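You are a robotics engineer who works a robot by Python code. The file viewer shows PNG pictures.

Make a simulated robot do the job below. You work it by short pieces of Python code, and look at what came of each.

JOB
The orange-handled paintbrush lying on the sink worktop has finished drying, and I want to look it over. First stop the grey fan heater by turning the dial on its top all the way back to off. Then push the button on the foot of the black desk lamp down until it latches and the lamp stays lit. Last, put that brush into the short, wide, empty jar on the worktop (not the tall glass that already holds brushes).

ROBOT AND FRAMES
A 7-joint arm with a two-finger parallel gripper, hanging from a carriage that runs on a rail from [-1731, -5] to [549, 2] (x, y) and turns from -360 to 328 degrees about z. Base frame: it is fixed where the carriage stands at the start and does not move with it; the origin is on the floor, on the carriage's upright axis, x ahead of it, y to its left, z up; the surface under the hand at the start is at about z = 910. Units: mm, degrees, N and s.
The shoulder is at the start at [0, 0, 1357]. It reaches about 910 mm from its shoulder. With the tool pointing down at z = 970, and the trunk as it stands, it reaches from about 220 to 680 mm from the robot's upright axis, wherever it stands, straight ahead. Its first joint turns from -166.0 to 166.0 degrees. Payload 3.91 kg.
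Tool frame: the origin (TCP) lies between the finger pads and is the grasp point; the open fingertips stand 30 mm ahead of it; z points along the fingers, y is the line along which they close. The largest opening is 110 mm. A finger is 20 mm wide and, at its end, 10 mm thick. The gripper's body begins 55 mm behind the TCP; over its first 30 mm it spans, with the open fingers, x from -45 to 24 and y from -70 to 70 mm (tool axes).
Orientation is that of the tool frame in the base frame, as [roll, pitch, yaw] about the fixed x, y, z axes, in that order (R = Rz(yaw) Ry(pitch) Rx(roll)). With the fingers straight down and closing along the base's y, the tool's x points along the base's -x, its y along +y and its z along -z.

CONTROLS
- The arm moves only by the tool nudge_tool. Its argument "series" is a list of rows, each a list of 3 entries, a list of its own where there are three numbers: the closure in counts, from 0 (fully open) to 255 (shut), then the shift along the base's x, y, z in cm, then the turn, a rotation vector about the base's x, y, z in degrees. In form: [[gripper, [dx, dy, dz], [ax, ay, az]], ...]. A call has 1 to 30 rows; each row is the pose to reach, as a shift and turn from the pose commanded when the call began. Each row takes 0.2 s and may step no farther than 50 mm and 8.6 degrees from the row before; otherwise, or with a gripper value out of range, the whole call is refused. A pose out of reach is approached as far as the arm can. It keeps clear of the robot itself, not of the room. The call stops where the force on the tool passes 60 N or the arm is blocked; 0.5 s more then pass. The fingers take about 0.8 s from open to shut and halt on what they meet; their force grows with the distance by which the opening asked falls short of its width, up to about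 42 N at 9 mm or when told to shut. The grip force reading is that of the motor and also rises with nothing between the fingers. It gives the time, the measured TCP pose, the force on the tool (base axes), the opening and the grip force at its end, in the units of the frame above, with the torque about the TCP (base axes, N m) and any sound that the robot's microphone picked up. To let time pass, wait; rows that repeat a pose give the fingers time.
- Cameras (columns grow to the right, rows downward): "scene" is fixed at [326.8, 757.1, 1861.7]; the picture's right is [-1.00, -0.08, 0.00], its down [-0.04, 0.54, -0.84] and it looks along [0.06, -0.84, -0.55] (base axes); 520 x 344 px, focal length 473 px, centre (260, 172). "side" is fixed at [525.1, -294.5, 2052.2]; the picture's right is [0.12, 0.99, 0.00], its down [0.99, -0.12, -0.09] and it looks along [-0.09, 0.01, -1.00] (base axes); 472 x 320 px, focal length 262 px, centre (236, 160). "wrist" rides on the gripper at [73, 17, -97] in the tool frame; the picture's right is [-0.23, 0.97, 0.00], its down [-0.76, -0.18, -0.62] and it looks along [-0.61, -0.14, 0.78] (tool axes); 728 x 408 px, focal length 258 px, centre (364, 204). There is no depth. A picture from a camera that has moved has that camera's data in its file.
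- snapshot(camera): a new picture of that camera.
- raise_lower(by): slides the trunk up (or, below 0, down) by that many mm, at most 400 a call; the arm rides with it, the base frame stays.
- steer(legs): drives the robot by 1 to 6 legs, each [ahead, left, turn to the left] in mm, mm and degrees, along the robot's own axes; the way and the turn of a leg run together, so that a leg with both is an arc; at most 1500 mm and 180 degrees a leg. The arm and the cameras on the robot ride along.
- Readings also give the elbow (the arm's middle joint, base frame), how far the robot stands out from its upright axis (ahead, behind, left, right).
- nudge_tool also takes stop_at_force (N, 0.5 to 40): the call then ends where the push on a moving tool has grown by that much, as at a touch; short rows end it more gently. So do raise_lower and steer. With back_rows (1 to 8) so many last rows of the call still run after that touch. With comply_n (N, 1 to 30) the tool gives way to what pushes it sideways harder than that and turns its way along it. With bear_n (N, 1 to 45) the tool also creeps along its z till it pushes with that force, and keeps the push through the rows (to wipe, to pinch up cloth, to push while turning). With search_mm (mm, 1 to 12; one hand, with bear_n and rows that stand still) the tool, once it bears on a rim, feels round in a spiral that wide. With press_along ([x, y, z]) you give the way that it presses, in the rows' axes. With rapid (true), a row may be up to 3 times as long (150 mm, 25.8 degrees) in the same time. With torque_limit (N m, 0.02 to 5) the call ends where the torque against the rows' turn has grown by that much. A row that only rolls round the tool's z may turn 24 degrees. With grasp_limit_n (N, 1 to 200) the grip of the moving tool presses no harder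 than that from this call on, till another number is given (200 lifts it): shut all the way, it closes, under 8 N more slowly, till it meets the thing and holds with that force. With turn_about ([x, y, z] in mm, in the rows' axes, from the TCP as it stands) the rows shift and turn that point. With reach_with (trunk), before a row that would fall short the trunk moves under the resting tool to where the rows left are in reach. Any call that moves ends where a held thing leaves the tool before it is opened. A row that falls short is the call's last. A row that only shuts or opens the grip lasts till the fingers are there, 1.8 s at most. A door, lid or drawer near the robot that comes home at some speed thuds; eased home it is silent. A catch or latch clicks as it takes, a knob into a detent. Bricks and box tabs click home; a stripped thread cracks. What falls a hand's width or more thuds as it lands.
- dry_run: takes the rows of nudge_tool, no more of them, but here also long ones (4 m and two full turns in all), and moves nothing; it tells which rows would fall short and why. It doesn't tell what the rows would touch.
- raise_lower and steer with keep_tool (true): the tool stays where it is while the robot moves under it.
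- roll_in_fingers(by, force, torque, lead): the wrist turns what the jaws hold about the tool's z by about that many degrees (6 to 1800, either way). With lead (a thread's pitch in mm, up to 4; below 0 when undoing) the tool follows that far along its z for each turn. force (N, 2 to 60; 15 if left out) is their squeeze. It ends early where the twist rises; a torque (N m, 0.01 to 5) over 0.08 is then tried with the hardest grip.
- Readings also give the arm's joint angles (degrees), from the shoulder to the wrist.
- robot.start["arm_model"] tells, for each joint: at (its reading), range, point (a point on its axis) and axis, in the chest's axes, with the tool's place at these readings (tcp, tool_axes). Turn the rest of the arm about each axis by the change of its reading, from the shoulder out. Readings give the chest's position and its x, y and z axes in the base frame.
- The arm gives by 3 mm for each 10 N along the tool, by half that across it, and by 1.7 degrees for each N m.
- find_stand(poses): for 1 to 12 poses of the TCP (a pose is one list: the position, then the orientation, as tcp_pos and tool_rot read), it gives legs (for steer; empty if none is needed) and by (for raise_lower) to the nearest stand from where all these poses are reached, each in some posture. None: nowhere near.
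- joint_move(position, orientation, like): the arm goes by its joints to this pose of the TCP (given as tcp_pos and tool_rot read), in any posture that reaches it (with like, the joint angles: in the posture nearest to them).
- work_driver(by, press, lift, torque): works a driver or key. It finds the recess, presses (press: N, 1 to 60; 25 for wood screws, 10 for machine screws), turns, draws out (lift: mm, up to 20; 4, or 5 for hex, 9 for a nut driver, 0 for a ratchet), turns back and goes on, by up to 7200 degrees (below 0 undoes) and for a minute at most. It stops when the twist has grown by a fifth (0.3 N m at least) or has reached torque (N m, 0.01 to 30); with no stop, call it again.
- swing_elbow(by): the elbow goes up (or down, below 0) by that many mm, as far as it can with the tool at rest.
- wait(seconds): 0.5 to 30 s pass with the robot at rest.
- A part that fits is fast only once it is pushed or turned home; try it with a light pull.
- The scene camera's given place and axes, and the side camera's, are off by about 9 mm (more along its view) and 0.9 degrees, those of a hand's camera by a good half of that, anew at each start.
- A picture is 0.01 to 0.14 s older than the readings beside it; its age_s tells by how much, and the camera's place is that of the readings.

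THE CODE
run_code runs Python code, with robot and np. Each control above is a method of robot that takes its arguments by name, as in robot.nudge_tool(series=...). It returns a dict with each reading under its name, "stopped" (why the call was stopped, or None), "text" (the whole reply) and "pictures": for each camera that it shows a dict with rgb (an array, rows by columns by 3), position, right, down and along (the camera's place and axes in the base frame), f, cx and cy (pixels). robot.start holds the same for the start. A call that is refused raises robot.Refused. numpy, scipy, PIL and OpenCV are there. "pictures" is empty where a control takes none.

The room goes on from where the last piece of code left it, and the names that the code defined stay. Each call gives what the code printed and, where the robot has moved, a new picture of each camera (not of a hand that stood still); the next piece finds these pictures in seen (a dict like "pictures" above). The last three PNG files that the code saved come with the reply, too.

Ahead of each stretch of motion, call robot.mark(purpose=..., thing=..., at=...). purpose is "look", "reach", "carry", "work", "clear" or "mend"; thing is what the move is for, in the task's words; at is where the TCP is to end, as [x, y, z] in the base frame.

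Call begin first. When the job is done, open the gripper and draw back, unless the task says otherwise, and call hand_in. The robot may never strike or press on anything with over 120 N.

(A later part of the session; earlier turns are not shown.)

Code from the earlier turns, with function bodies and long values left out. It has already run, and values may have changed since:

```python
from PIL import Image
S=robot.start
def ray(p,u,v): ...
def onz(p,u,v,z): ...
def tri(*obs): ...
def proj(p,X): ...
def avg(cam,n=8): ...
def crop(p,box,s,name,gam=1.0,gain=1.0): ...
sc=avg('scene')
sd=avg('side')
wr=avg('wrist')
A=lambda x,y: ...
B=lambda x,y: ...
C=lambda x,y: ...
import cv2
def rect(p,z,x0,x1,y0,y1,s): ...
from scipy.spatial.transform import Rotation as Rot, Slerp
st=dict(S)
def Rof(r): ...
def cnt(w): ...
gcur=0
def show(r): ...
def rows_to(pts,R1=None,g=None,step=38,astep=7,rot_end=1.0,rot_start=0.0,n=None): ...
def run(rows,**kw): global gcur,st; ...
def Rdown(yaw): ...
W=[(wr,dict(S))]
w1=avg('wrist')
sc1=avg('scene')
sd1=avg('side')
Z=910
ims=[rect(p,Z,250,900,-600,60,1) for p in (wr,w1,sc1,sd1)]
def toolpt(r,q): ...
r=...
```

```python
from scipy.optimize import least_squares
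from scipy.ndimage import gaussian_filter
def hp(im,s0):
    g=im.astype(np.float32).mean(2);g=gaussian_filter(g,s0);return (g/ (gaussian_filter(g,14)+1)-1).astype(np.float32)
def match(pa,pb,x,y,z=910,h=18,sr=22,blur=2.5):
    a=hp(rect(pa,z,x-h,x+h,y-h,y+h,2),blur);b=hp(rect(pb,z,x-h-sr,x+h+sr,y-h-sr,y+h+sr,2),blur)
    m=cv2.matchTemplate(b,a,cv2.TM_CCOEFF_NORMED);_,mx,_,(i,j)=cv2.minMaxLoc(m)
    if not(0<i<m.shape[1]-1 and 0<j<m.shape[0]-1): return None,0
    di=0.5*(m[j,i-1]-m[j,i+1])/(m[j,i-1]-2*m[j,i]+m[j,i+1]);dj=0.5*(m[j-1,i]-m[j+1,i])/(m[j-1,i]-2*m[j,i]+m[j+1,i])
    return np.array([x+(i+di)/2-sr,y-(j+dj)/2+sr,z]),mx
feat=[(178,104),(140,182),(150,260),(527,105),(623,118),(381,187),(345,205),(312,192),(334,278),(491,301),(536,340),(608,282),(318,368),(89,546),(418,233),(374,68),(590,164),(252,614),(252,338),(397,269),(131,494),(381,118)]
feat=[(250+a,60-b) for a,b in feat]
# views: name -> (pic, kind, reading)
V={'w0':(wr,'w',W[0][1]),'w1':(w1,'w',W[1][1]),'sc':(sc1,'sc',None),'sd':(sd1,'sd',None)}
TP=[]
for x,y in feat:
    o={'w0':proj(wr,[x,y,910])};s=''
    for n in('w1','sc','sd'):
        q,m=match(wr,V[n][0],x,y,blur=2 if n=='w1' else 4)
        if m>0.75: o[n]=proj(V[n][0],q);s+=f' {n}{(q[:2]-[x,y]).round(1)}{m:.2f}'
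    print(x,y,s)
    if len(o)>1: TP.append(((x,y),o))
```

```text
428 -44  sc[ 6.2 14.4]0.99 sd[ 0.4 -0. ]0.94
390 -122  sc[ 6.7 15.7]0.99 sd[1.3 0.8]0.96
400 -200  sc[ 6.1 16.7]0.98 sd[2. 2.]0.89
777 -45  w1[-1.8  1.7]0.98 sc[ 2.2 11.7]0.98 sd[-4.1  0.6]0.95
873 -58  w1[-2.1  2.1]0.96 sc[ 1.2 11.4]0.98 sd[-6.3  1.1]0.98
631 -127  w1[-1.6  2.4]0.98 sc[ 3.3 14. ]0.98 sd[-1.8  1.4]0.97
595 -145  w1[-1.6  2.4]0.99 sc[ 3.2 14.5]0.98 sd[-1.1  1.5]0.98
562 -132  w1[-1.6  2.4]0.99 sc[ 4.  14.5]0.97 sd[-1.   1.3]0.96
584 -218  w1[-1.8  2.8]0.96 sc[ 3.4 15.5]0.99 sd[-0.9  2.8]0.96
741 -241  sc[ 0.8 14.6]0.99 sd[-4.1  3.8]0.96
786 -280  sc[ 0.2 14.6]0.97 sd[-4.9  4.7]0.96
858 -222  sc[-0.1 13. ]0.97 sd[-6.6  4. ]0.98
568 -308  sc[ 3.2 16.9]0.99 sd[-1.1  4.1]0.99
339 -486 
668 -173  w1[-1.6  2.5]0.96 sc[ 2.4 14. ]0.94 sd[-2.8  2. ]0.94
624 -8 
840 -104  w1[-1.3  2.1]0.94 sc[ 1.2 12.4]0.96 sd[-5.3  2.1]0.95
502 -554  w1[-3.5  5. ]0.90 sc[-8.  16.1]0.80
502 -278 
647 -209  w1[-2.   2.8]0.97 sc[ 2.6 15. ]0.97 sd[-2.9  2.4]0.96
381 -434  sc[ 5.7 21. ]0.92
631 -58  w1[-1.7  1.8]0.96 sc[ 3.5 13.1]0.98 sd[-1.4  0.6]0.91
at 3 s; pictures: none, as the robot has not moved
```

```python
for (xy,o) in TP:
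    if xy==(502,-554): o.pop('sc',None)
crop(sc,(255,140,295,195),16,'a.png');crop(sc1,(200,125,240,180),16,'b.png')
def corr(p,kind,x):
    k={'w':0,'sc':6,'sd':12}[kind];d=x[k:k+6]
    M=np.stack([p['right'],p['down'],p['along']],1)
    M2=M@Rot.from_rotvec(d[3:],degrees=True).as_matrix()
    q=dict(p);q['position']=p['position']+M@d[:3];q['right'],q['down'],q['along']=M2.T;return q
KN=[] # view, world point, uv, sigma
for n,uvs in (('w0',[(256.6,176.8),(272.6,203),(467.8,133),(467,166)]),('w1',[(298.4,168.2),(311.2,196),(418.4,142.4),None])):
    r=V[n][2];w=r['width']/2
    for q,uv in zip([[x,y,30] for y in(-w,w) for x in (10,-10)],uvs):
        if uv: KN.append((n,r,np.array(q,float),np.array(uv),1.0))
KN.append(('sc',V['w0'][2],np.array([0,54.8+9,30]),np.array([20+1021/4,90+372/4]),0.4))
KN.append(('sc',V['w1'][2],np.array([0,30.8+9,30]),np.array([170+451/9,90+603/9]),0.4))
FP={'pilot':{'w0':(255.1,259.4),'w1':(373.7,172.2),'sc':(195+287/18,145+357/18),'sd':(186+418/20,165+602/20)},
 'n0':{'w1':(322.4,138.5),'sd':(186+218/20,165+424/20)},
 'n1':{'w1':(332.2,97.2),'sd':(186+290/20,165+267/20),'sc':(195+675/18,145+322/18)},
 'n2':{'w1':(377.5,85.7),'sd':(186+454/20,165+247/20),'sc':(195+655/18,145+420/18)}}
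def solve(zprior=(910,3),x0=None):
    names=list(FP)
    X0=np.r_[np.zeros(18) if x0 is None else x0[:18],910,0,np.ravel([xy for xy,o in TP]),np.ravel([tri(*[(V[n][0],*uv) for n,uv in FP[k].items()])[0] for k in names])]
    def res(x):
        Cn={n:corr(v[0],v[1],x) for n,v in V.items()}
        R=[x[:18]/np.array([3,3,6,.4,.4,.4]+[6,6,12,.6,.6,.6]*2),[(x[18]-zprior[0])/zprior[1],x[19]/1.0]]
        for n,r,q,uv,s in KN: R.append((proj(Cn[n],toolpt(r,q+[0,0,x[19]]))-uv)/s)
        i=20
        for xy,o in TP:
            for n,uv in o.items(): R.append((proj(Cn[n],[x[i],x[i+1],x[18]])-uv)/0.3)
            i+=2
        for k in names:
            for n,uv in FP[k].items(): R.append((proj(Cn[n],x[i:i+3])-np.array(uv))/0.4)
            i+=3
        return np.concatenate(R)
    s=least_squares(res,X0,loss='soft_l1',f_scale=2);x=s.x
    sg=np.sqrt(np.diag(np.linalg.inv(s.jac.T@s.jac)))
    print('rms',np.sqrt(np.mean(s.fun**2)));print(x[:18].reshape(3,6).round(2),x[18:20].round(1),sg[18:20].round(1));print(s.fun[20:20+2*len(KN)].round(1))
    i=20+2*len(TP)
    for k in names: print(k,x[i:i+3].round(1),sg[i:i+3].round(1));i+=3
    return x
X=solve()
cw1=corr(w1,'w',X);csc=corr(sc1,'sc',X);csd=corr(sd,'sd',X)
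```

```text
rms 0.47139916370520524
[[  2.47  -4.29   7.44   0.03   0.32   0.25]
 [  4.05 -10.87   1.51  -0.24   0.03  -0.33]
 [  2.34  -6.44  -3.3   -0.26   0.05   0.25]] [ 9.07e+02 -5.00e-01] [1.2 1. ]
[-0.  -0.9  0.4  1.3 -0.8 -1.7 -0.7  0.8  2.  -0.8  2.3  0.9 -0.8 -0.
  0.9 -1.   0.2 -1.4]
pilot [ 553.  -398.7 1130.9] [0.7 0.4 1.4]
n0 [ 517.9 -428.9 1129.4] [1.6 1.1 4. ]
n1 [ 491.5 -413.  1132.1] [0.6 0.5 2. ]
n2 [ 491.3 -383.5 1132.3] [0.5 0.3 1.8]
at 3 s; pictures: a.png, b.png
```

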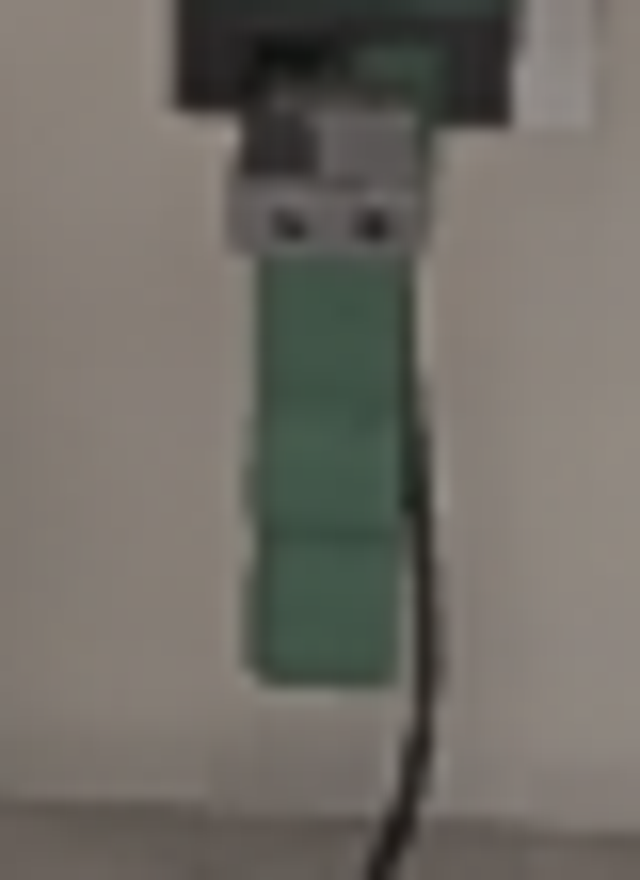

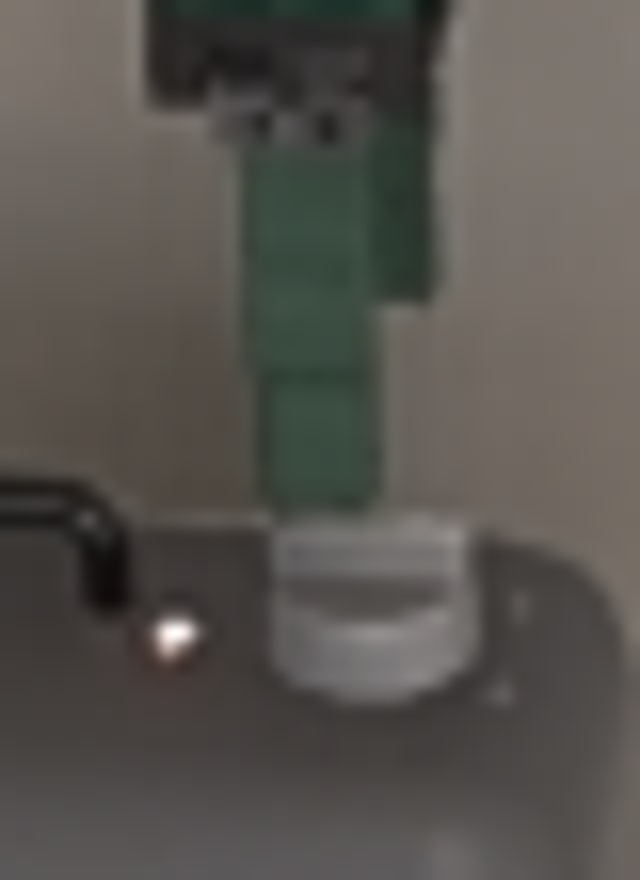

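```python
D=lambda x,y:(cw1,270+x/6,60+y/6)
for z in (1129,1131): print(z,[onz(cw1,*FP[k]['w1'],z).round(1) for k in('n0','n1','n2')])
for z in (1146,1150,1154,1158):
    print(z,'rib',[onz(*D(*q),z)[:2].round(1).tolist() for q in [(490,352),(562,343),(560,660),(630,645)]],'ptr',[onz(*D(*q),z)[:2].round(1).tolist() for q in [(522,357),(547,463)]])
ims=[]
for z in (1130,1142,1153):
    im=rect(cw1,z,477,557,-438,-358,6).copy()
    for rr in (17,19): cv2.circle(im,(240,242),rr*6,(0,255,0),1)
    cv2.drawMarker(im,(240,242),(255,0,0));ims.append(im)
Image.fromarray(np.hstack(ims)).save('a.png')
E=lambda x,y:(csc,195+x/18,145+y/18)
def ony(p,u,v,y):
    o,d=ray(p,u,v); return (o+d*(y-o[1])/d[1]).round(1)
print(ony(*E(510,435),-379.5),ony(*E(510,345),-380.5),ony(*E(505,290),-394),ony(*E(505,225),-402))
```

```text
1129 [array([ 518.1, -429. , 1129. ]), array([ 492.3, -413.5, 1129. ]), array([ 492.2, -383.5, 1129. ])]
1131 [array([ 517.2, -428.5, 1131. ]), array([ 491.8, -413.2, 1131. ]), array([ 491.7, -383.5, 1131. ])]
1146 rib [[502.9, -402.7], [503.7, -395.3], [540.4, -404.1], [540.3, -395.6]] ptr [[504.2, -399.6], [516.1, -399.8]]
1150 rib [[501.5, -402.2], [502.3, -395.0], [538.0, -403.5], [537.9, -395.3]] ptr [[502.7, -399.2], [514.3, -399.4]]
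1154 rib [[500.1, -401.7], [500.8, -394.7], [535.7, -403.0], [535.6, -395.0]] ptr [[501.3, -398.8], [512.6, -399.0]]
1158 rib [[498.7, -401.2], [499.4, -394.4], [533.3, -402.5], [533.2, -394.7]] ptr [[499.8, -398.4], [510.8, -398.6]]
[ 514.1 -379.5 1130.8] [ 513.6 -380.5 1147.2] [ 516.3 -394.  1149. ] [ 517.1 -402.  1156.3]
at 3 s; pictures: a.png
```

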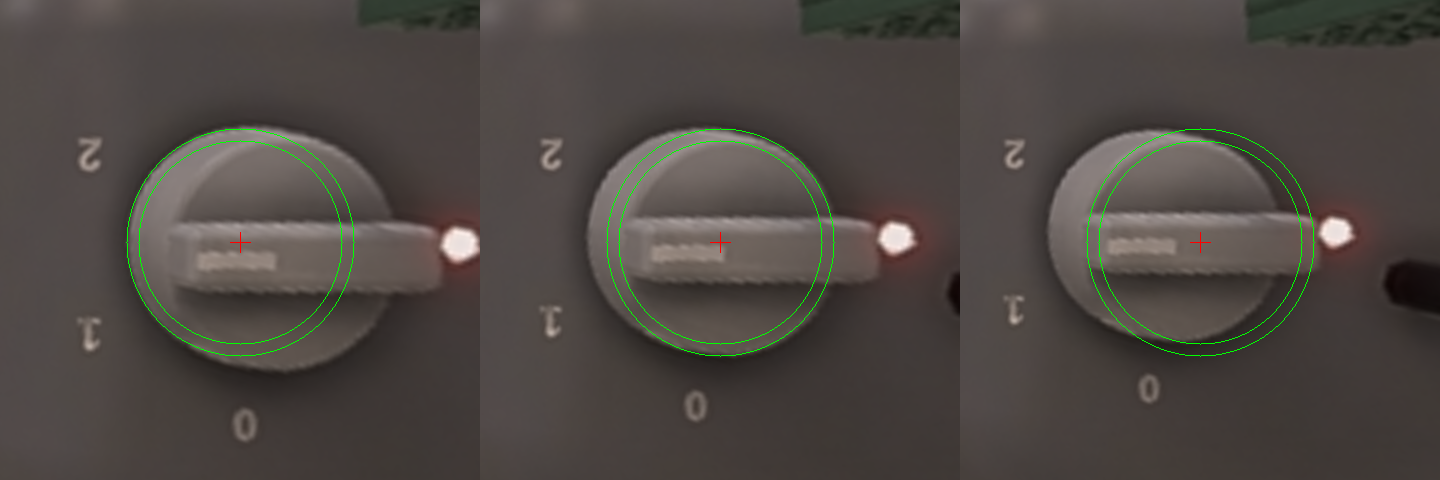

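```python
robot.mark(purpose='reach',thing='dial on the fan heater',at=[517,-398.4,1165])
r=run(rows_to([[517,-398.4,1165]],Rdown(0),cnt(50),n=5),stop_at_force=8)
if not r['stopped']:
    run([[255,[0,0,0],[0,0,0]]],grasp_limit_n=20)
w2=avg('wrist');W.append((w2,dict(st)))
crop(w2,(270,90,470,250),6,'a.png')
```

```text
{'stopped': None, 'clock': 5.0, 'tcp_pos': [516.2, -399.1, 1167.2], 'tool_rot': [-180.0, 0.1, -180.0], 'force': [-0.6, -0.2, -0.1], 'ft_torque': [0.0, 0.0, -0.03], 'width': 51.7, 'grasp_force': 0.1, 'joint angles': [65.4, 90.6, -88.3, 56.4, 89.5, -91.6, -9.0], 'elbow': [180.9, -306.0, 1361.5], "joints allow a turn about the tool's z of": [180.0, -160.0], 'trunk travel left (down, up)': [-439.0, 141.0], 'robot x, y, heading': [-0.0, -0.1, 0.1], 'chest position': [-1.1, 1.0, 1356.4]}
{'stopped': None, 'clock': 6.3, 'tcp_pos': [516.3, -398.0, 1165.9], 'tool_rot': [-180.0, -0.1, 180.0], 'force': [-0.1, 0.4, 0.6], 'mean force': [-0.26, 0.55, 0.33], 'ft_torque': [0.0, 0.03, -0.01], 'width': 37.2, 'grasp_force': 20.1, 'joint angles': [65.1, 90.9, -89.1, 55.9, 90.1, -91.5, -9.1], 'elbow': [182.1, -307.4, 1361.5], "joints allow a turn about the tool's z of": [180.0, -160.0], 'trunk travel left (down, up)': [-439.0, 141.0], 'robot x, y, heading': [-0.0, -0.1, 0.1], 'chest position': [-1.1, 1.0, 1356.4]}
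at 6 s; pictures: scene, wrist, side, a.png
```

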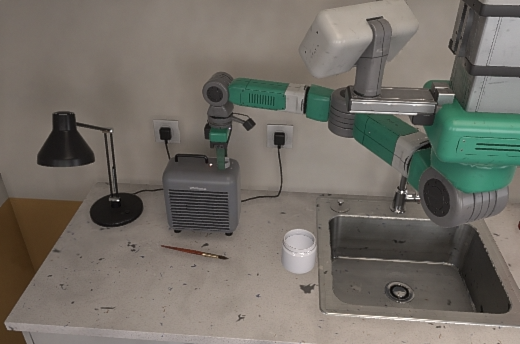

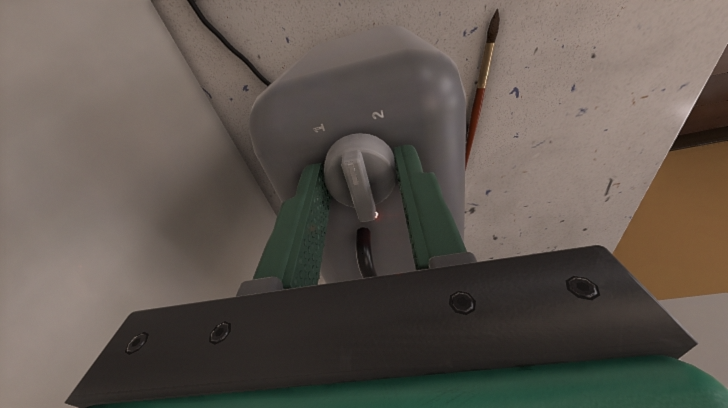

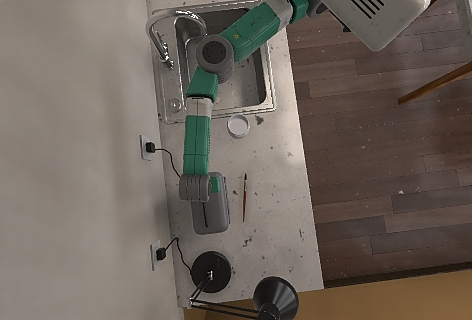

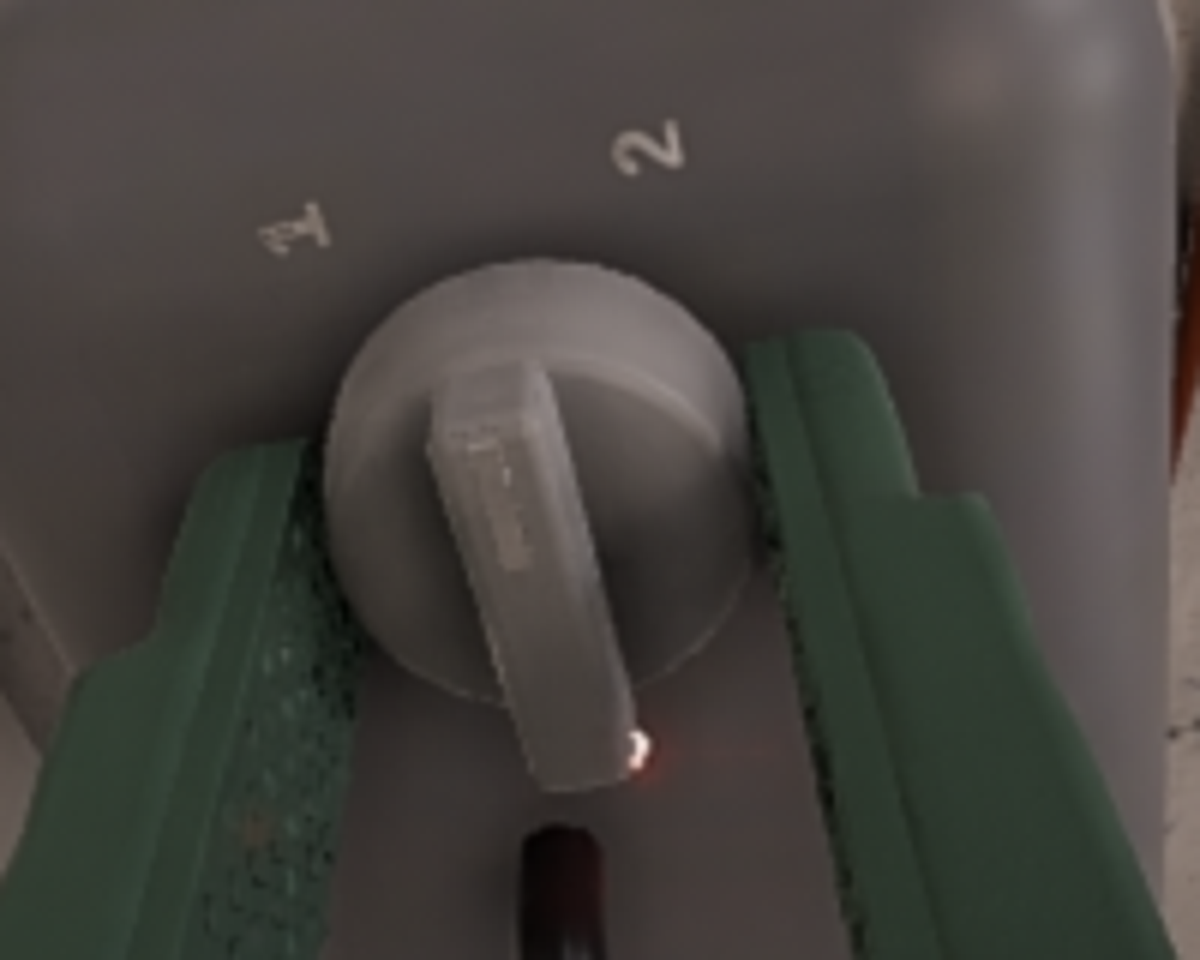

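```python
robot.mark(purpose='work',thing='dial on the fan heater',at=[517,-398.4,1165])
angs=[4,11,19,27,35,43,51,59,66,72,77,81,84,86.5,88.5,90,91.5,93,94.5]
r=run([[255,[0,0,0],[0,0,a]] for a in angs],torque_limit=0.25)
print(r['text'])
w3=avg('wrist');W.append((w3,dict(st)))
crop(w3,(270,90,470,250),6,'a.png')
```

```text
{'stopped': 'stopped in row 19: the torque grew by the amount asked; the commanded pose is now the measured one', 'clock': 10.7, 'tcp_pos': [516.6, -401.6, 1165.6], 'tool_rot': [179.8, -0.4, -86.8], 'force': [0.5, -2.0, -0.2], 'ft_torque': [0.02, 0.08, 0.01], 'width': 37.2, 'grasp_force': 20.7, 'joint angles': [65.1, 88.7, -84.7, 55.8, 85.6, -93.8, -102.8], 'elbow': [181.7, -307.9, 1349.9], "joints allow a turn about the tool's z of": [270.0, -70.0], 'trunk travel left (down, up)': [-439.0, 141.0], 'robot x, y, heading': [0.1, -0.1, 0.1], 'chest position': [-1.0, 0.8, 1356.4], 'stopped in row 19': 'the torque grew by the amount asked; the commanded pose is now the measured one'}
clock: 10.7
tcp_pos: [516.6, -401.6, 1165.6]
tool_rot: [179.8, -0.4, -86.8]
force: [0.5, -2.0, -0.2]
ft_torque: [0.02, 0.08, 0.01]
width: 37.2
grasp_force: 20.7
joint angles: [65.1, 88.7, -84.7, 55.8, 85.6, -93.8, -102.8]
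elbow: [181.7, -307.9, 1349.9]
joints allow a turn about the tool's z of: [270.0, -70.0]
trunk travel left (down, up): [-439.0, 141.0]
robot x, y, heading: [0.1, -0.1, 0.1]
stands out: [573.0, 94.0, 94.0, 503.0]
chest position: [-1.0, 0.8, 1356.4]
chest axes: [[1.0, 0.0002, 0.0], [-0.0002, 1.0, -0.0002], [0.0, 0.0002, 1.0]]
stopped in row 19: the torque grew by the amount asked; the commanded pose is now the measured one
at 11 s; pictures: scene, wrist, side, a.png
```

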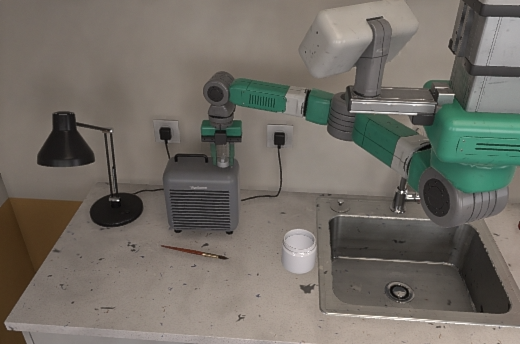

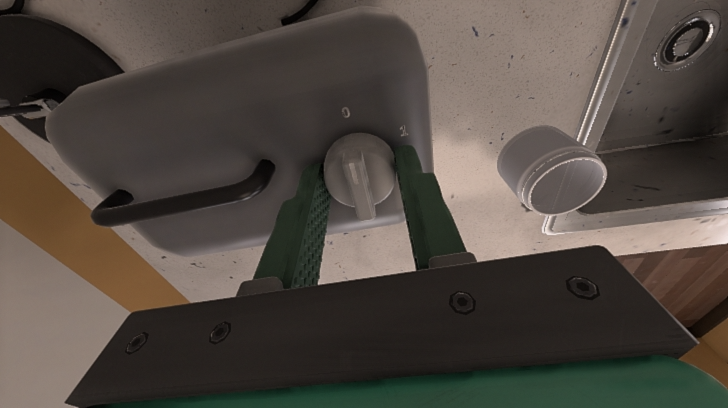

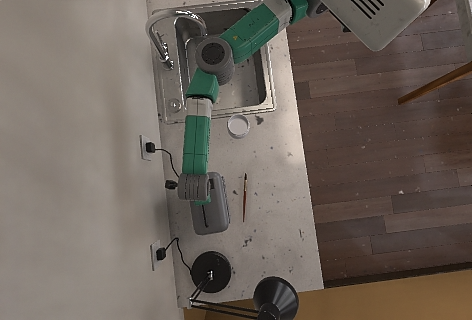

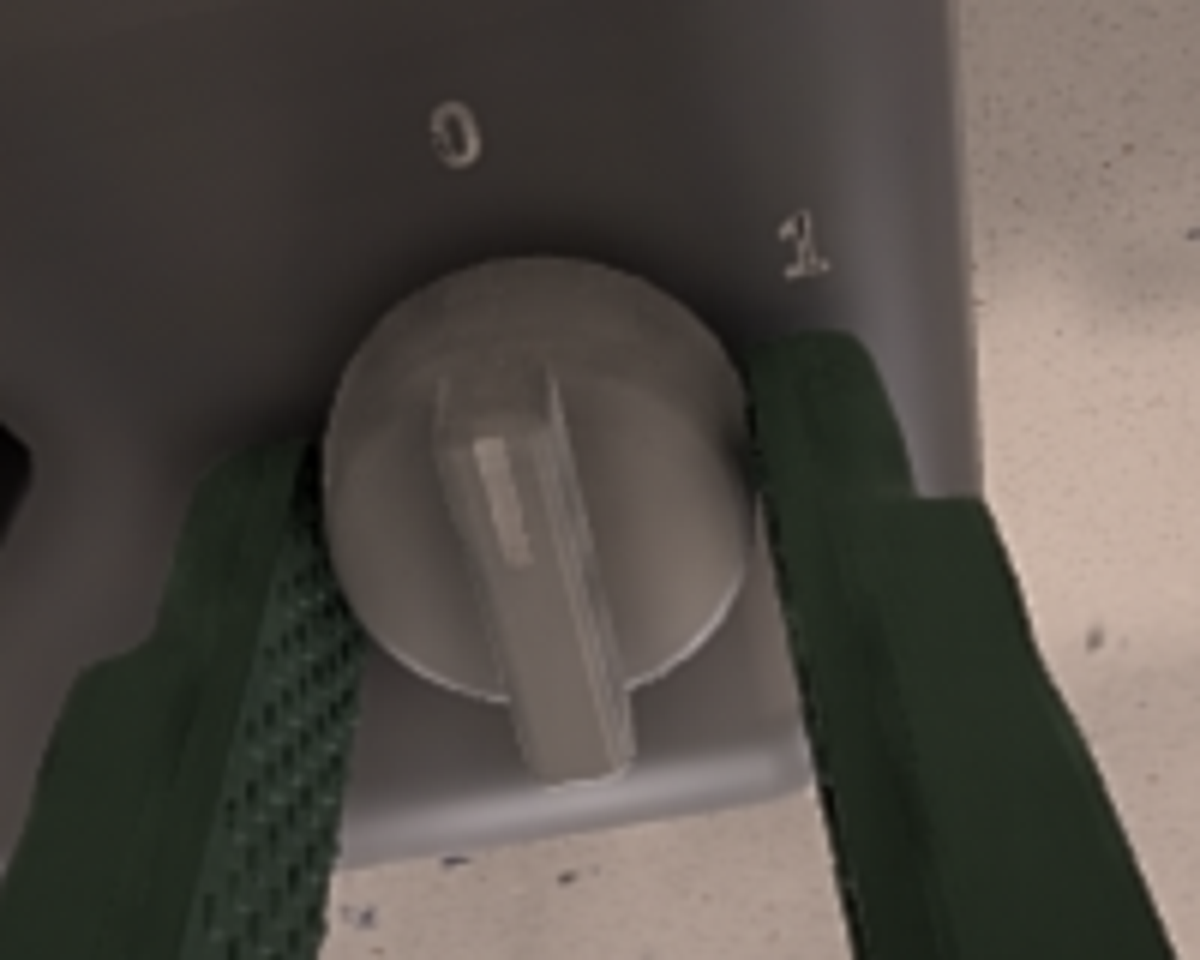

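```python
cw3=corr(w3,'w',X);cw2=corr(w2,'w',X);cw0=corr(wr,'w',X)
Image.fromarray(np.vstack([(255*(rect(cw3,z,460,720,-460,-350,5)/255)**0.7).astype(np.uint8) for z in (1130,1156)])).save('a.png')
ims=[rect(p,907,150,950,-600,-100,1) for p in (cw0,cw3,cw2,csd)]
Image.fromarray(np.vstack([np.hstack(ims[:2]),np.hstack(ims[2:])])).save('b.png')
A=lambda x,y:(csc,20+x/4,90+y/4)
B=lambda x,y:(csd,150+x/5,100+y/5)
print('lamp pivot',tri(A(378,437),B(304,877),(cw3,35,108)))
print('lamp elbow',tri(A(352,162),B(203,1012)))
print('lamp head top',tri(A(176,93),B(592,1085)))
print('button',tri((csc,80+663/14,180+440/14),(csd,186+500/16,245+250/16)))
print('mark',tri((csc,80+592/14,180+462/14),(csd,186+521/16,245+306/16)))
ims=[rect(p,z,780,1000,-340,-120,2) for p in (csd,csc) for z in (1220,1240,1260)]
Image.fromarray(np.vstack([np.hstack(ims[:3]),np.hstack(ims[3:])])).save('c.png')
```

```text
lamp pivot (array([ 884.9, -442.2,  953.2]), [0.5, 2.1, 2.0])
lamp elbow (array([ 881.7, -483. , 1184. ]), [0.7, 0.7])
lamp head top (array([ 875.3, -251. , 1354.7]), [3.0, 3.0])
button (array([ 835.2, -409.3,  932.5]), [0.3, 0.3])
mark (array([ 851.5, -406. ,  927.5]), [0.3, 0.3])
at 11 s; pictures: a.png, b.png, c.png
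```

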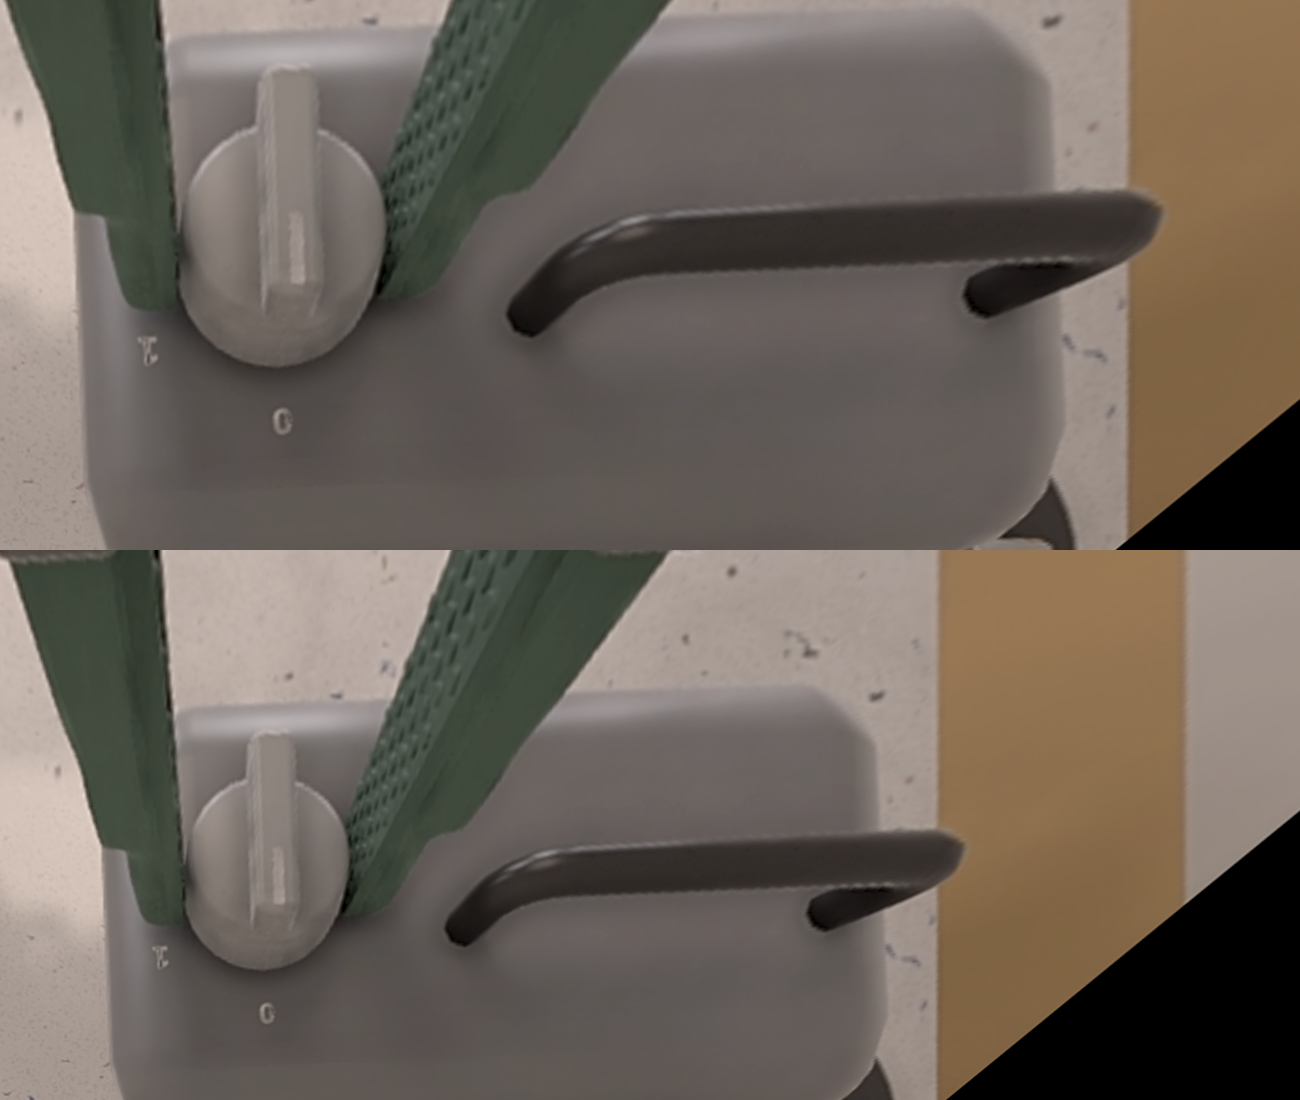

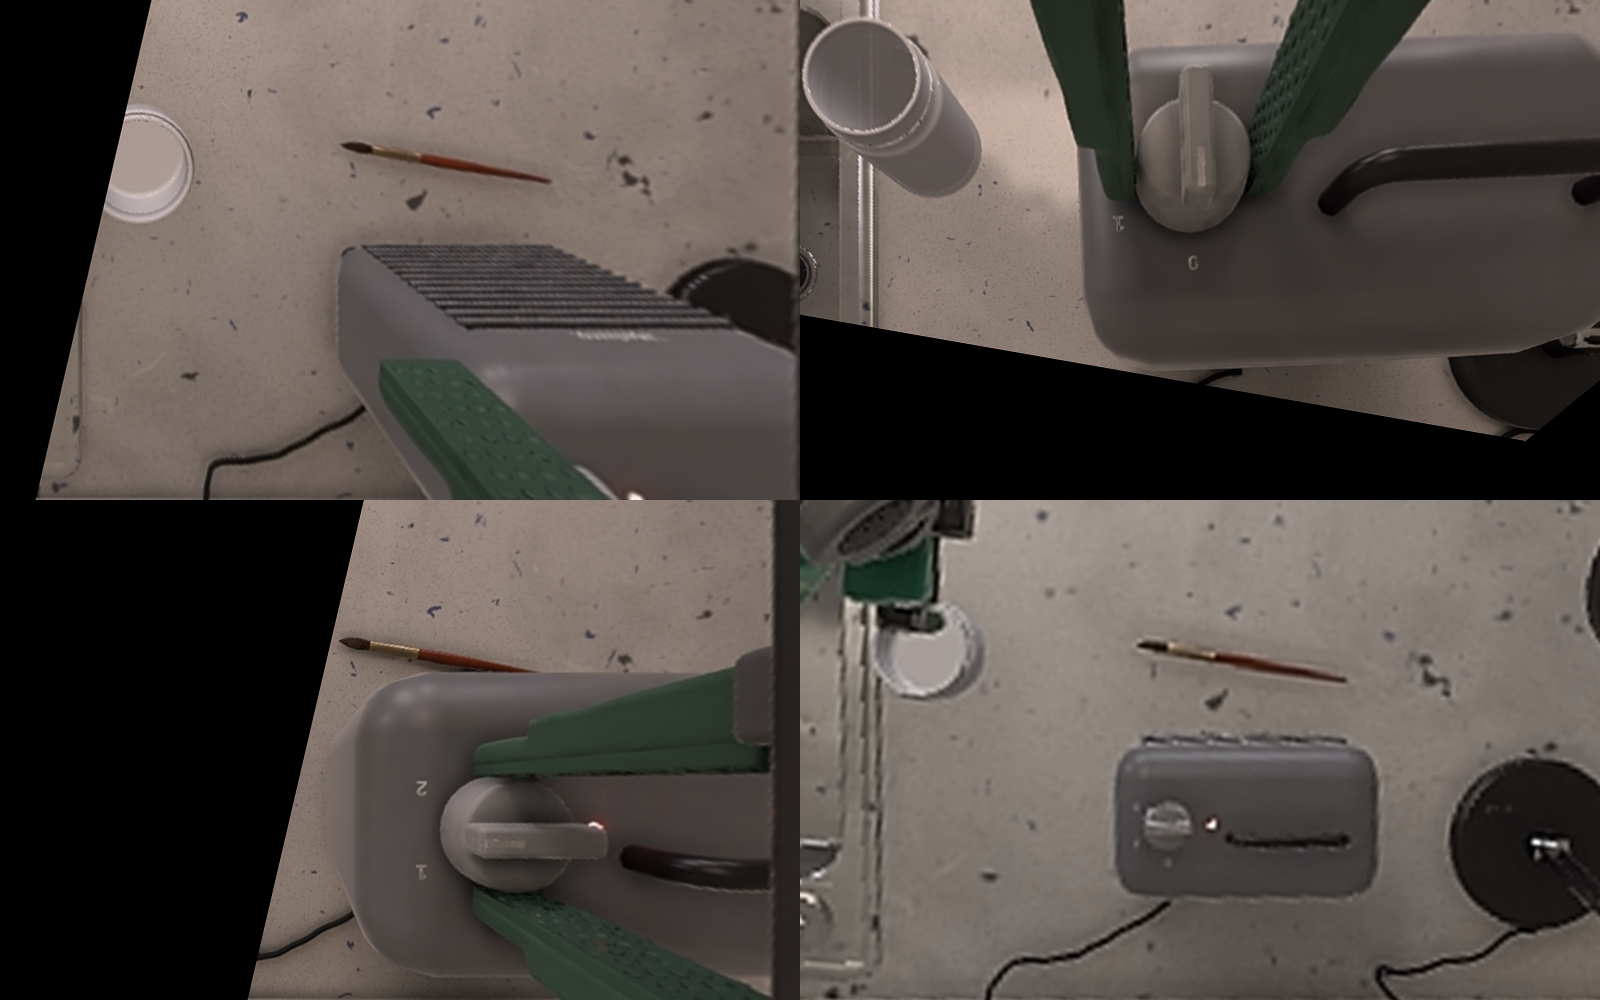

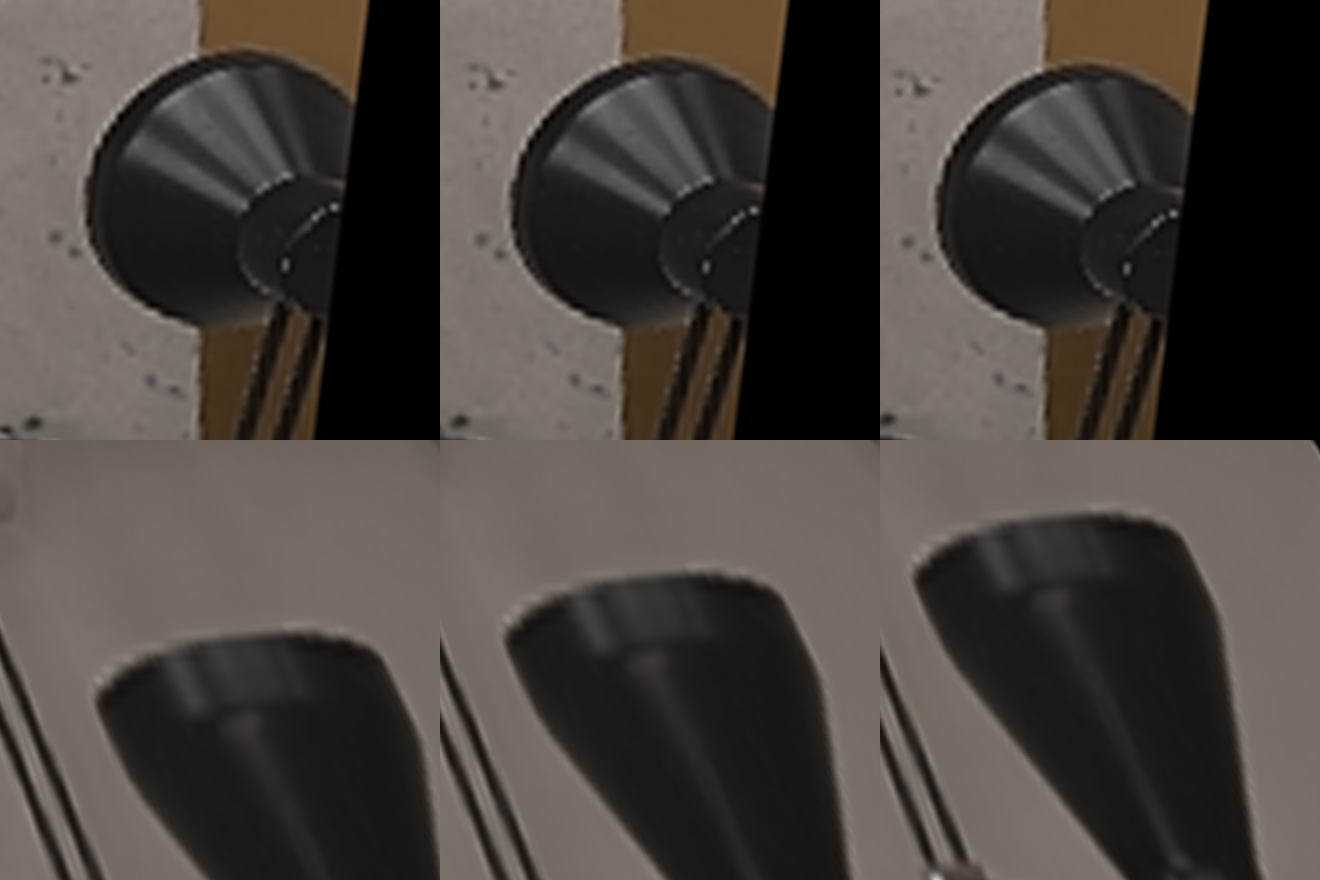

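```python
robot.mark(purpose='clear',thing='dial on the fan heater',at=[510,-375,1228])
g=cnt(50)
p0=np.array(st['tcp_pos'])
rows=[[g,[0,0,0],[0,0,0]]]
gcur=g
rows+=rows_to([p0+[0,0,48],[510,-375,1228]],Rdown(93),g,n=4)
run(rows)
w4=avg('wrist');W.append((w4,dict(st)))
crop(w4,(240,20,480,200),5,'a.png',0.8)
sc4=avg('scene');crop(sc4,(160,40,300,190),7,'b.png',0.8)
```

```text
{'stopped': None, 'clock': 12.4, 'tcp_pos': [509.0, -373.6, 1228.1], 'tool_rot': [179.9, 0.0, -87.3], 'force': [1.2, -0.5, 0.2], 'ft_torque': [0.02, 0.01, -0.01], 'width': 50.3, 'grasp_force': 0.1, 'joint angles': [67.1, 93.7, -82.2, 62.6, 89.8, -98.7, -96.9], 'elbow': [171.1, -310.9, 1383.0], "joints allow a turn about the tool's z of": [270.0, -70.0], 'trunk travel left (down, up)': [-439.0, 141.0], 'robot x, y, heading': [-0.0, -0.1, 0.1], 'chest position': [0.6, -0.1, 1353.9]}
at 12 s; pictures: scene, wrist, side, a.png, b.png
```

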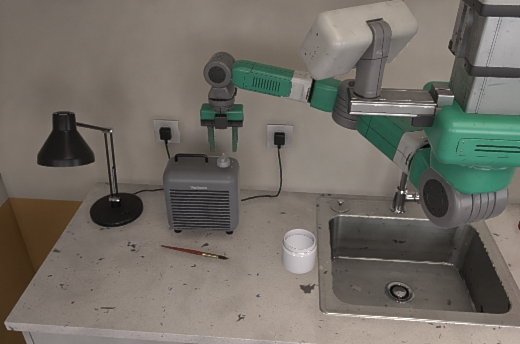

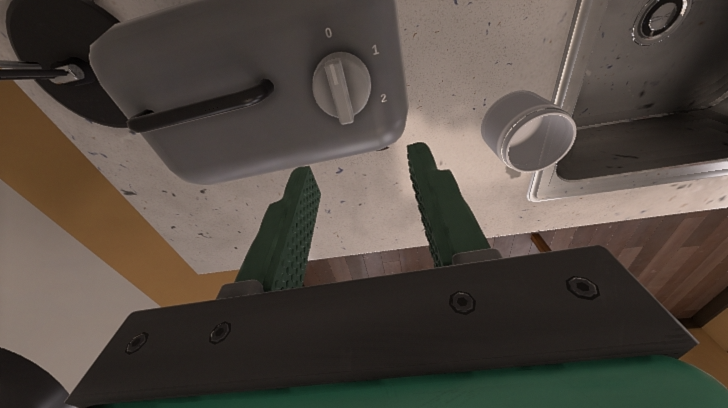

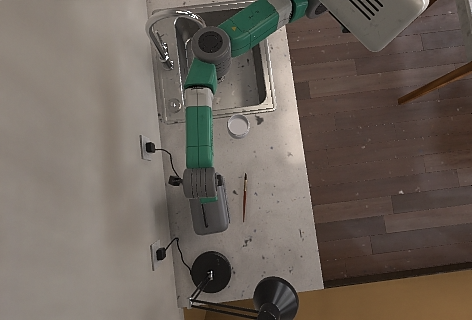

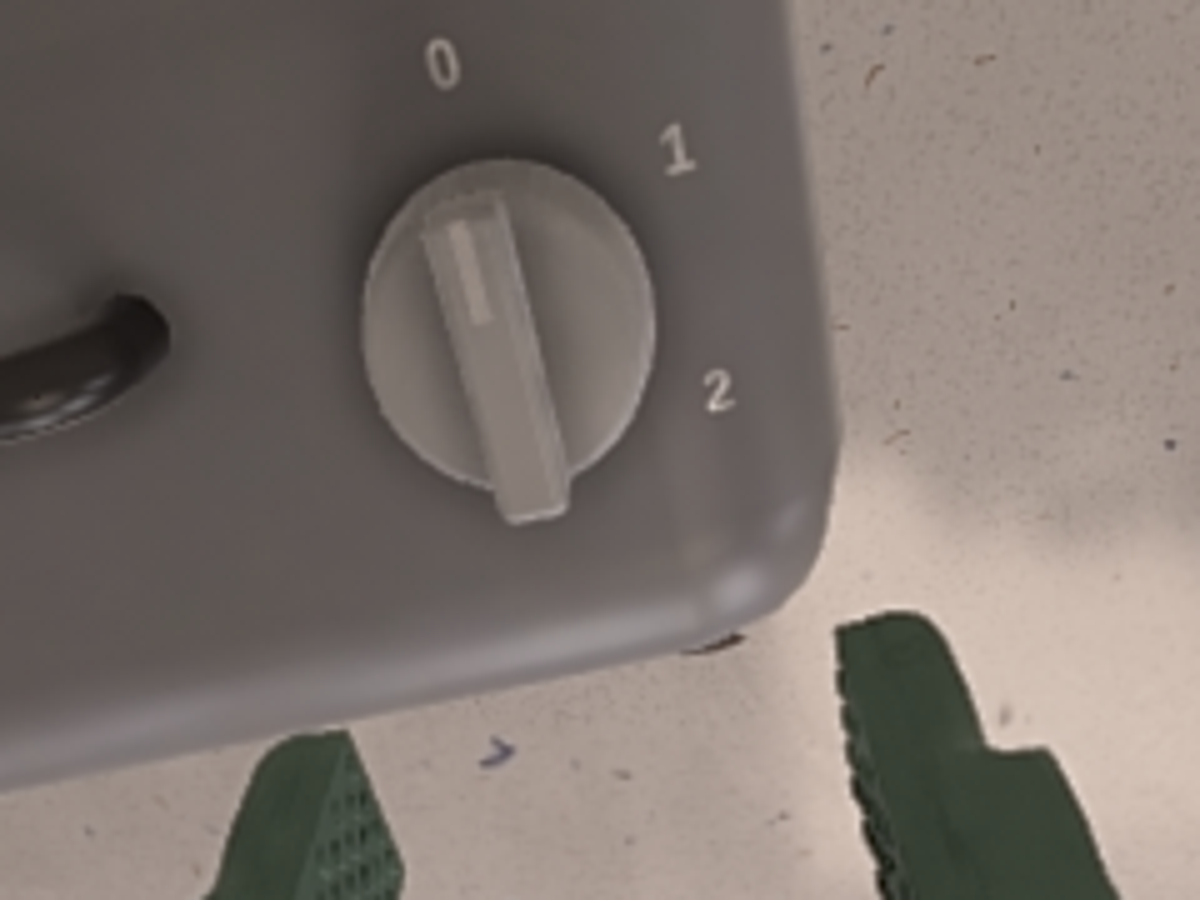

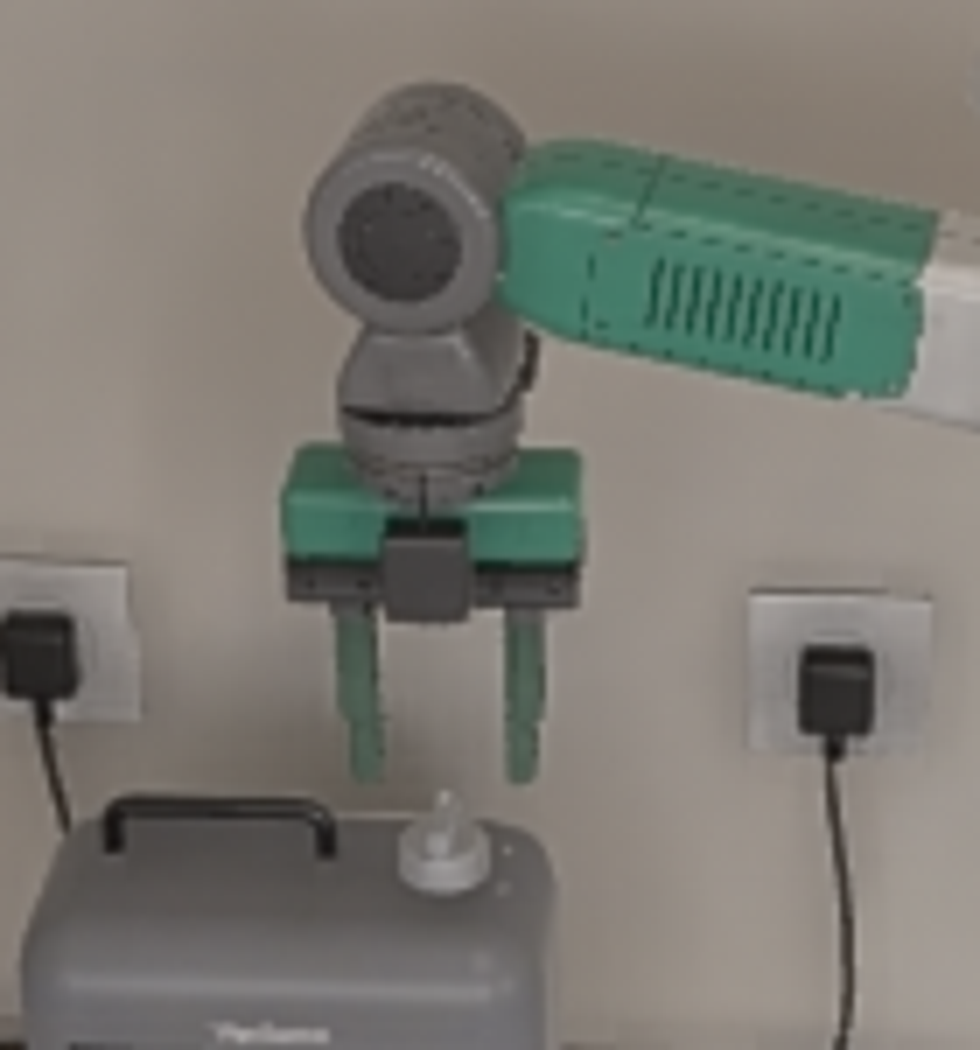

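```python
robot.mark(purpose='reach',thing='button on the foot of the desk lamp',at=[774,-374,1228])
st=robot.steer(legs=[[265,0,0]]);show(st)
w5=avg('wrist');W.append((w5,dict(st)))
cw5=corr(w5,'w',X)
print(proj(cw5,[835,-409,932]))
Image.fromarray((255*(rect(cw5,932,780,980,-520,-340,5)/255)**0.55).astype(np.uint8)).save('a.png')
```

```text
{'stopped': None, 'clock': 14.4, 'tcp_pos': [775.0, -375.6, 1229.6], 'tool_rot': [-179.9, 0.1, -87.4], 'force': [0.2, -1.2, -0.6], 'ft_torque': [-0.02, 0.02, 0.03], 'width': 50.3, 'grasp_force': 0.1, 'joint angles': [67.0, 93.7, -82.1, 62.4, 89.8, -98.7, -97.0], 'elbow': [438.9, -313.4, 1383.1], 'trunk travel left (down, up)': [-436.0, 144.0], 'robot x, y, heading': [266.9, -1.3, -0.1], 'chest position': [265.9, 0.9, 1354.0]}
[308.9856239   48.92883999]
at 14 s; pictures: scene, wrist, side, a.png
```

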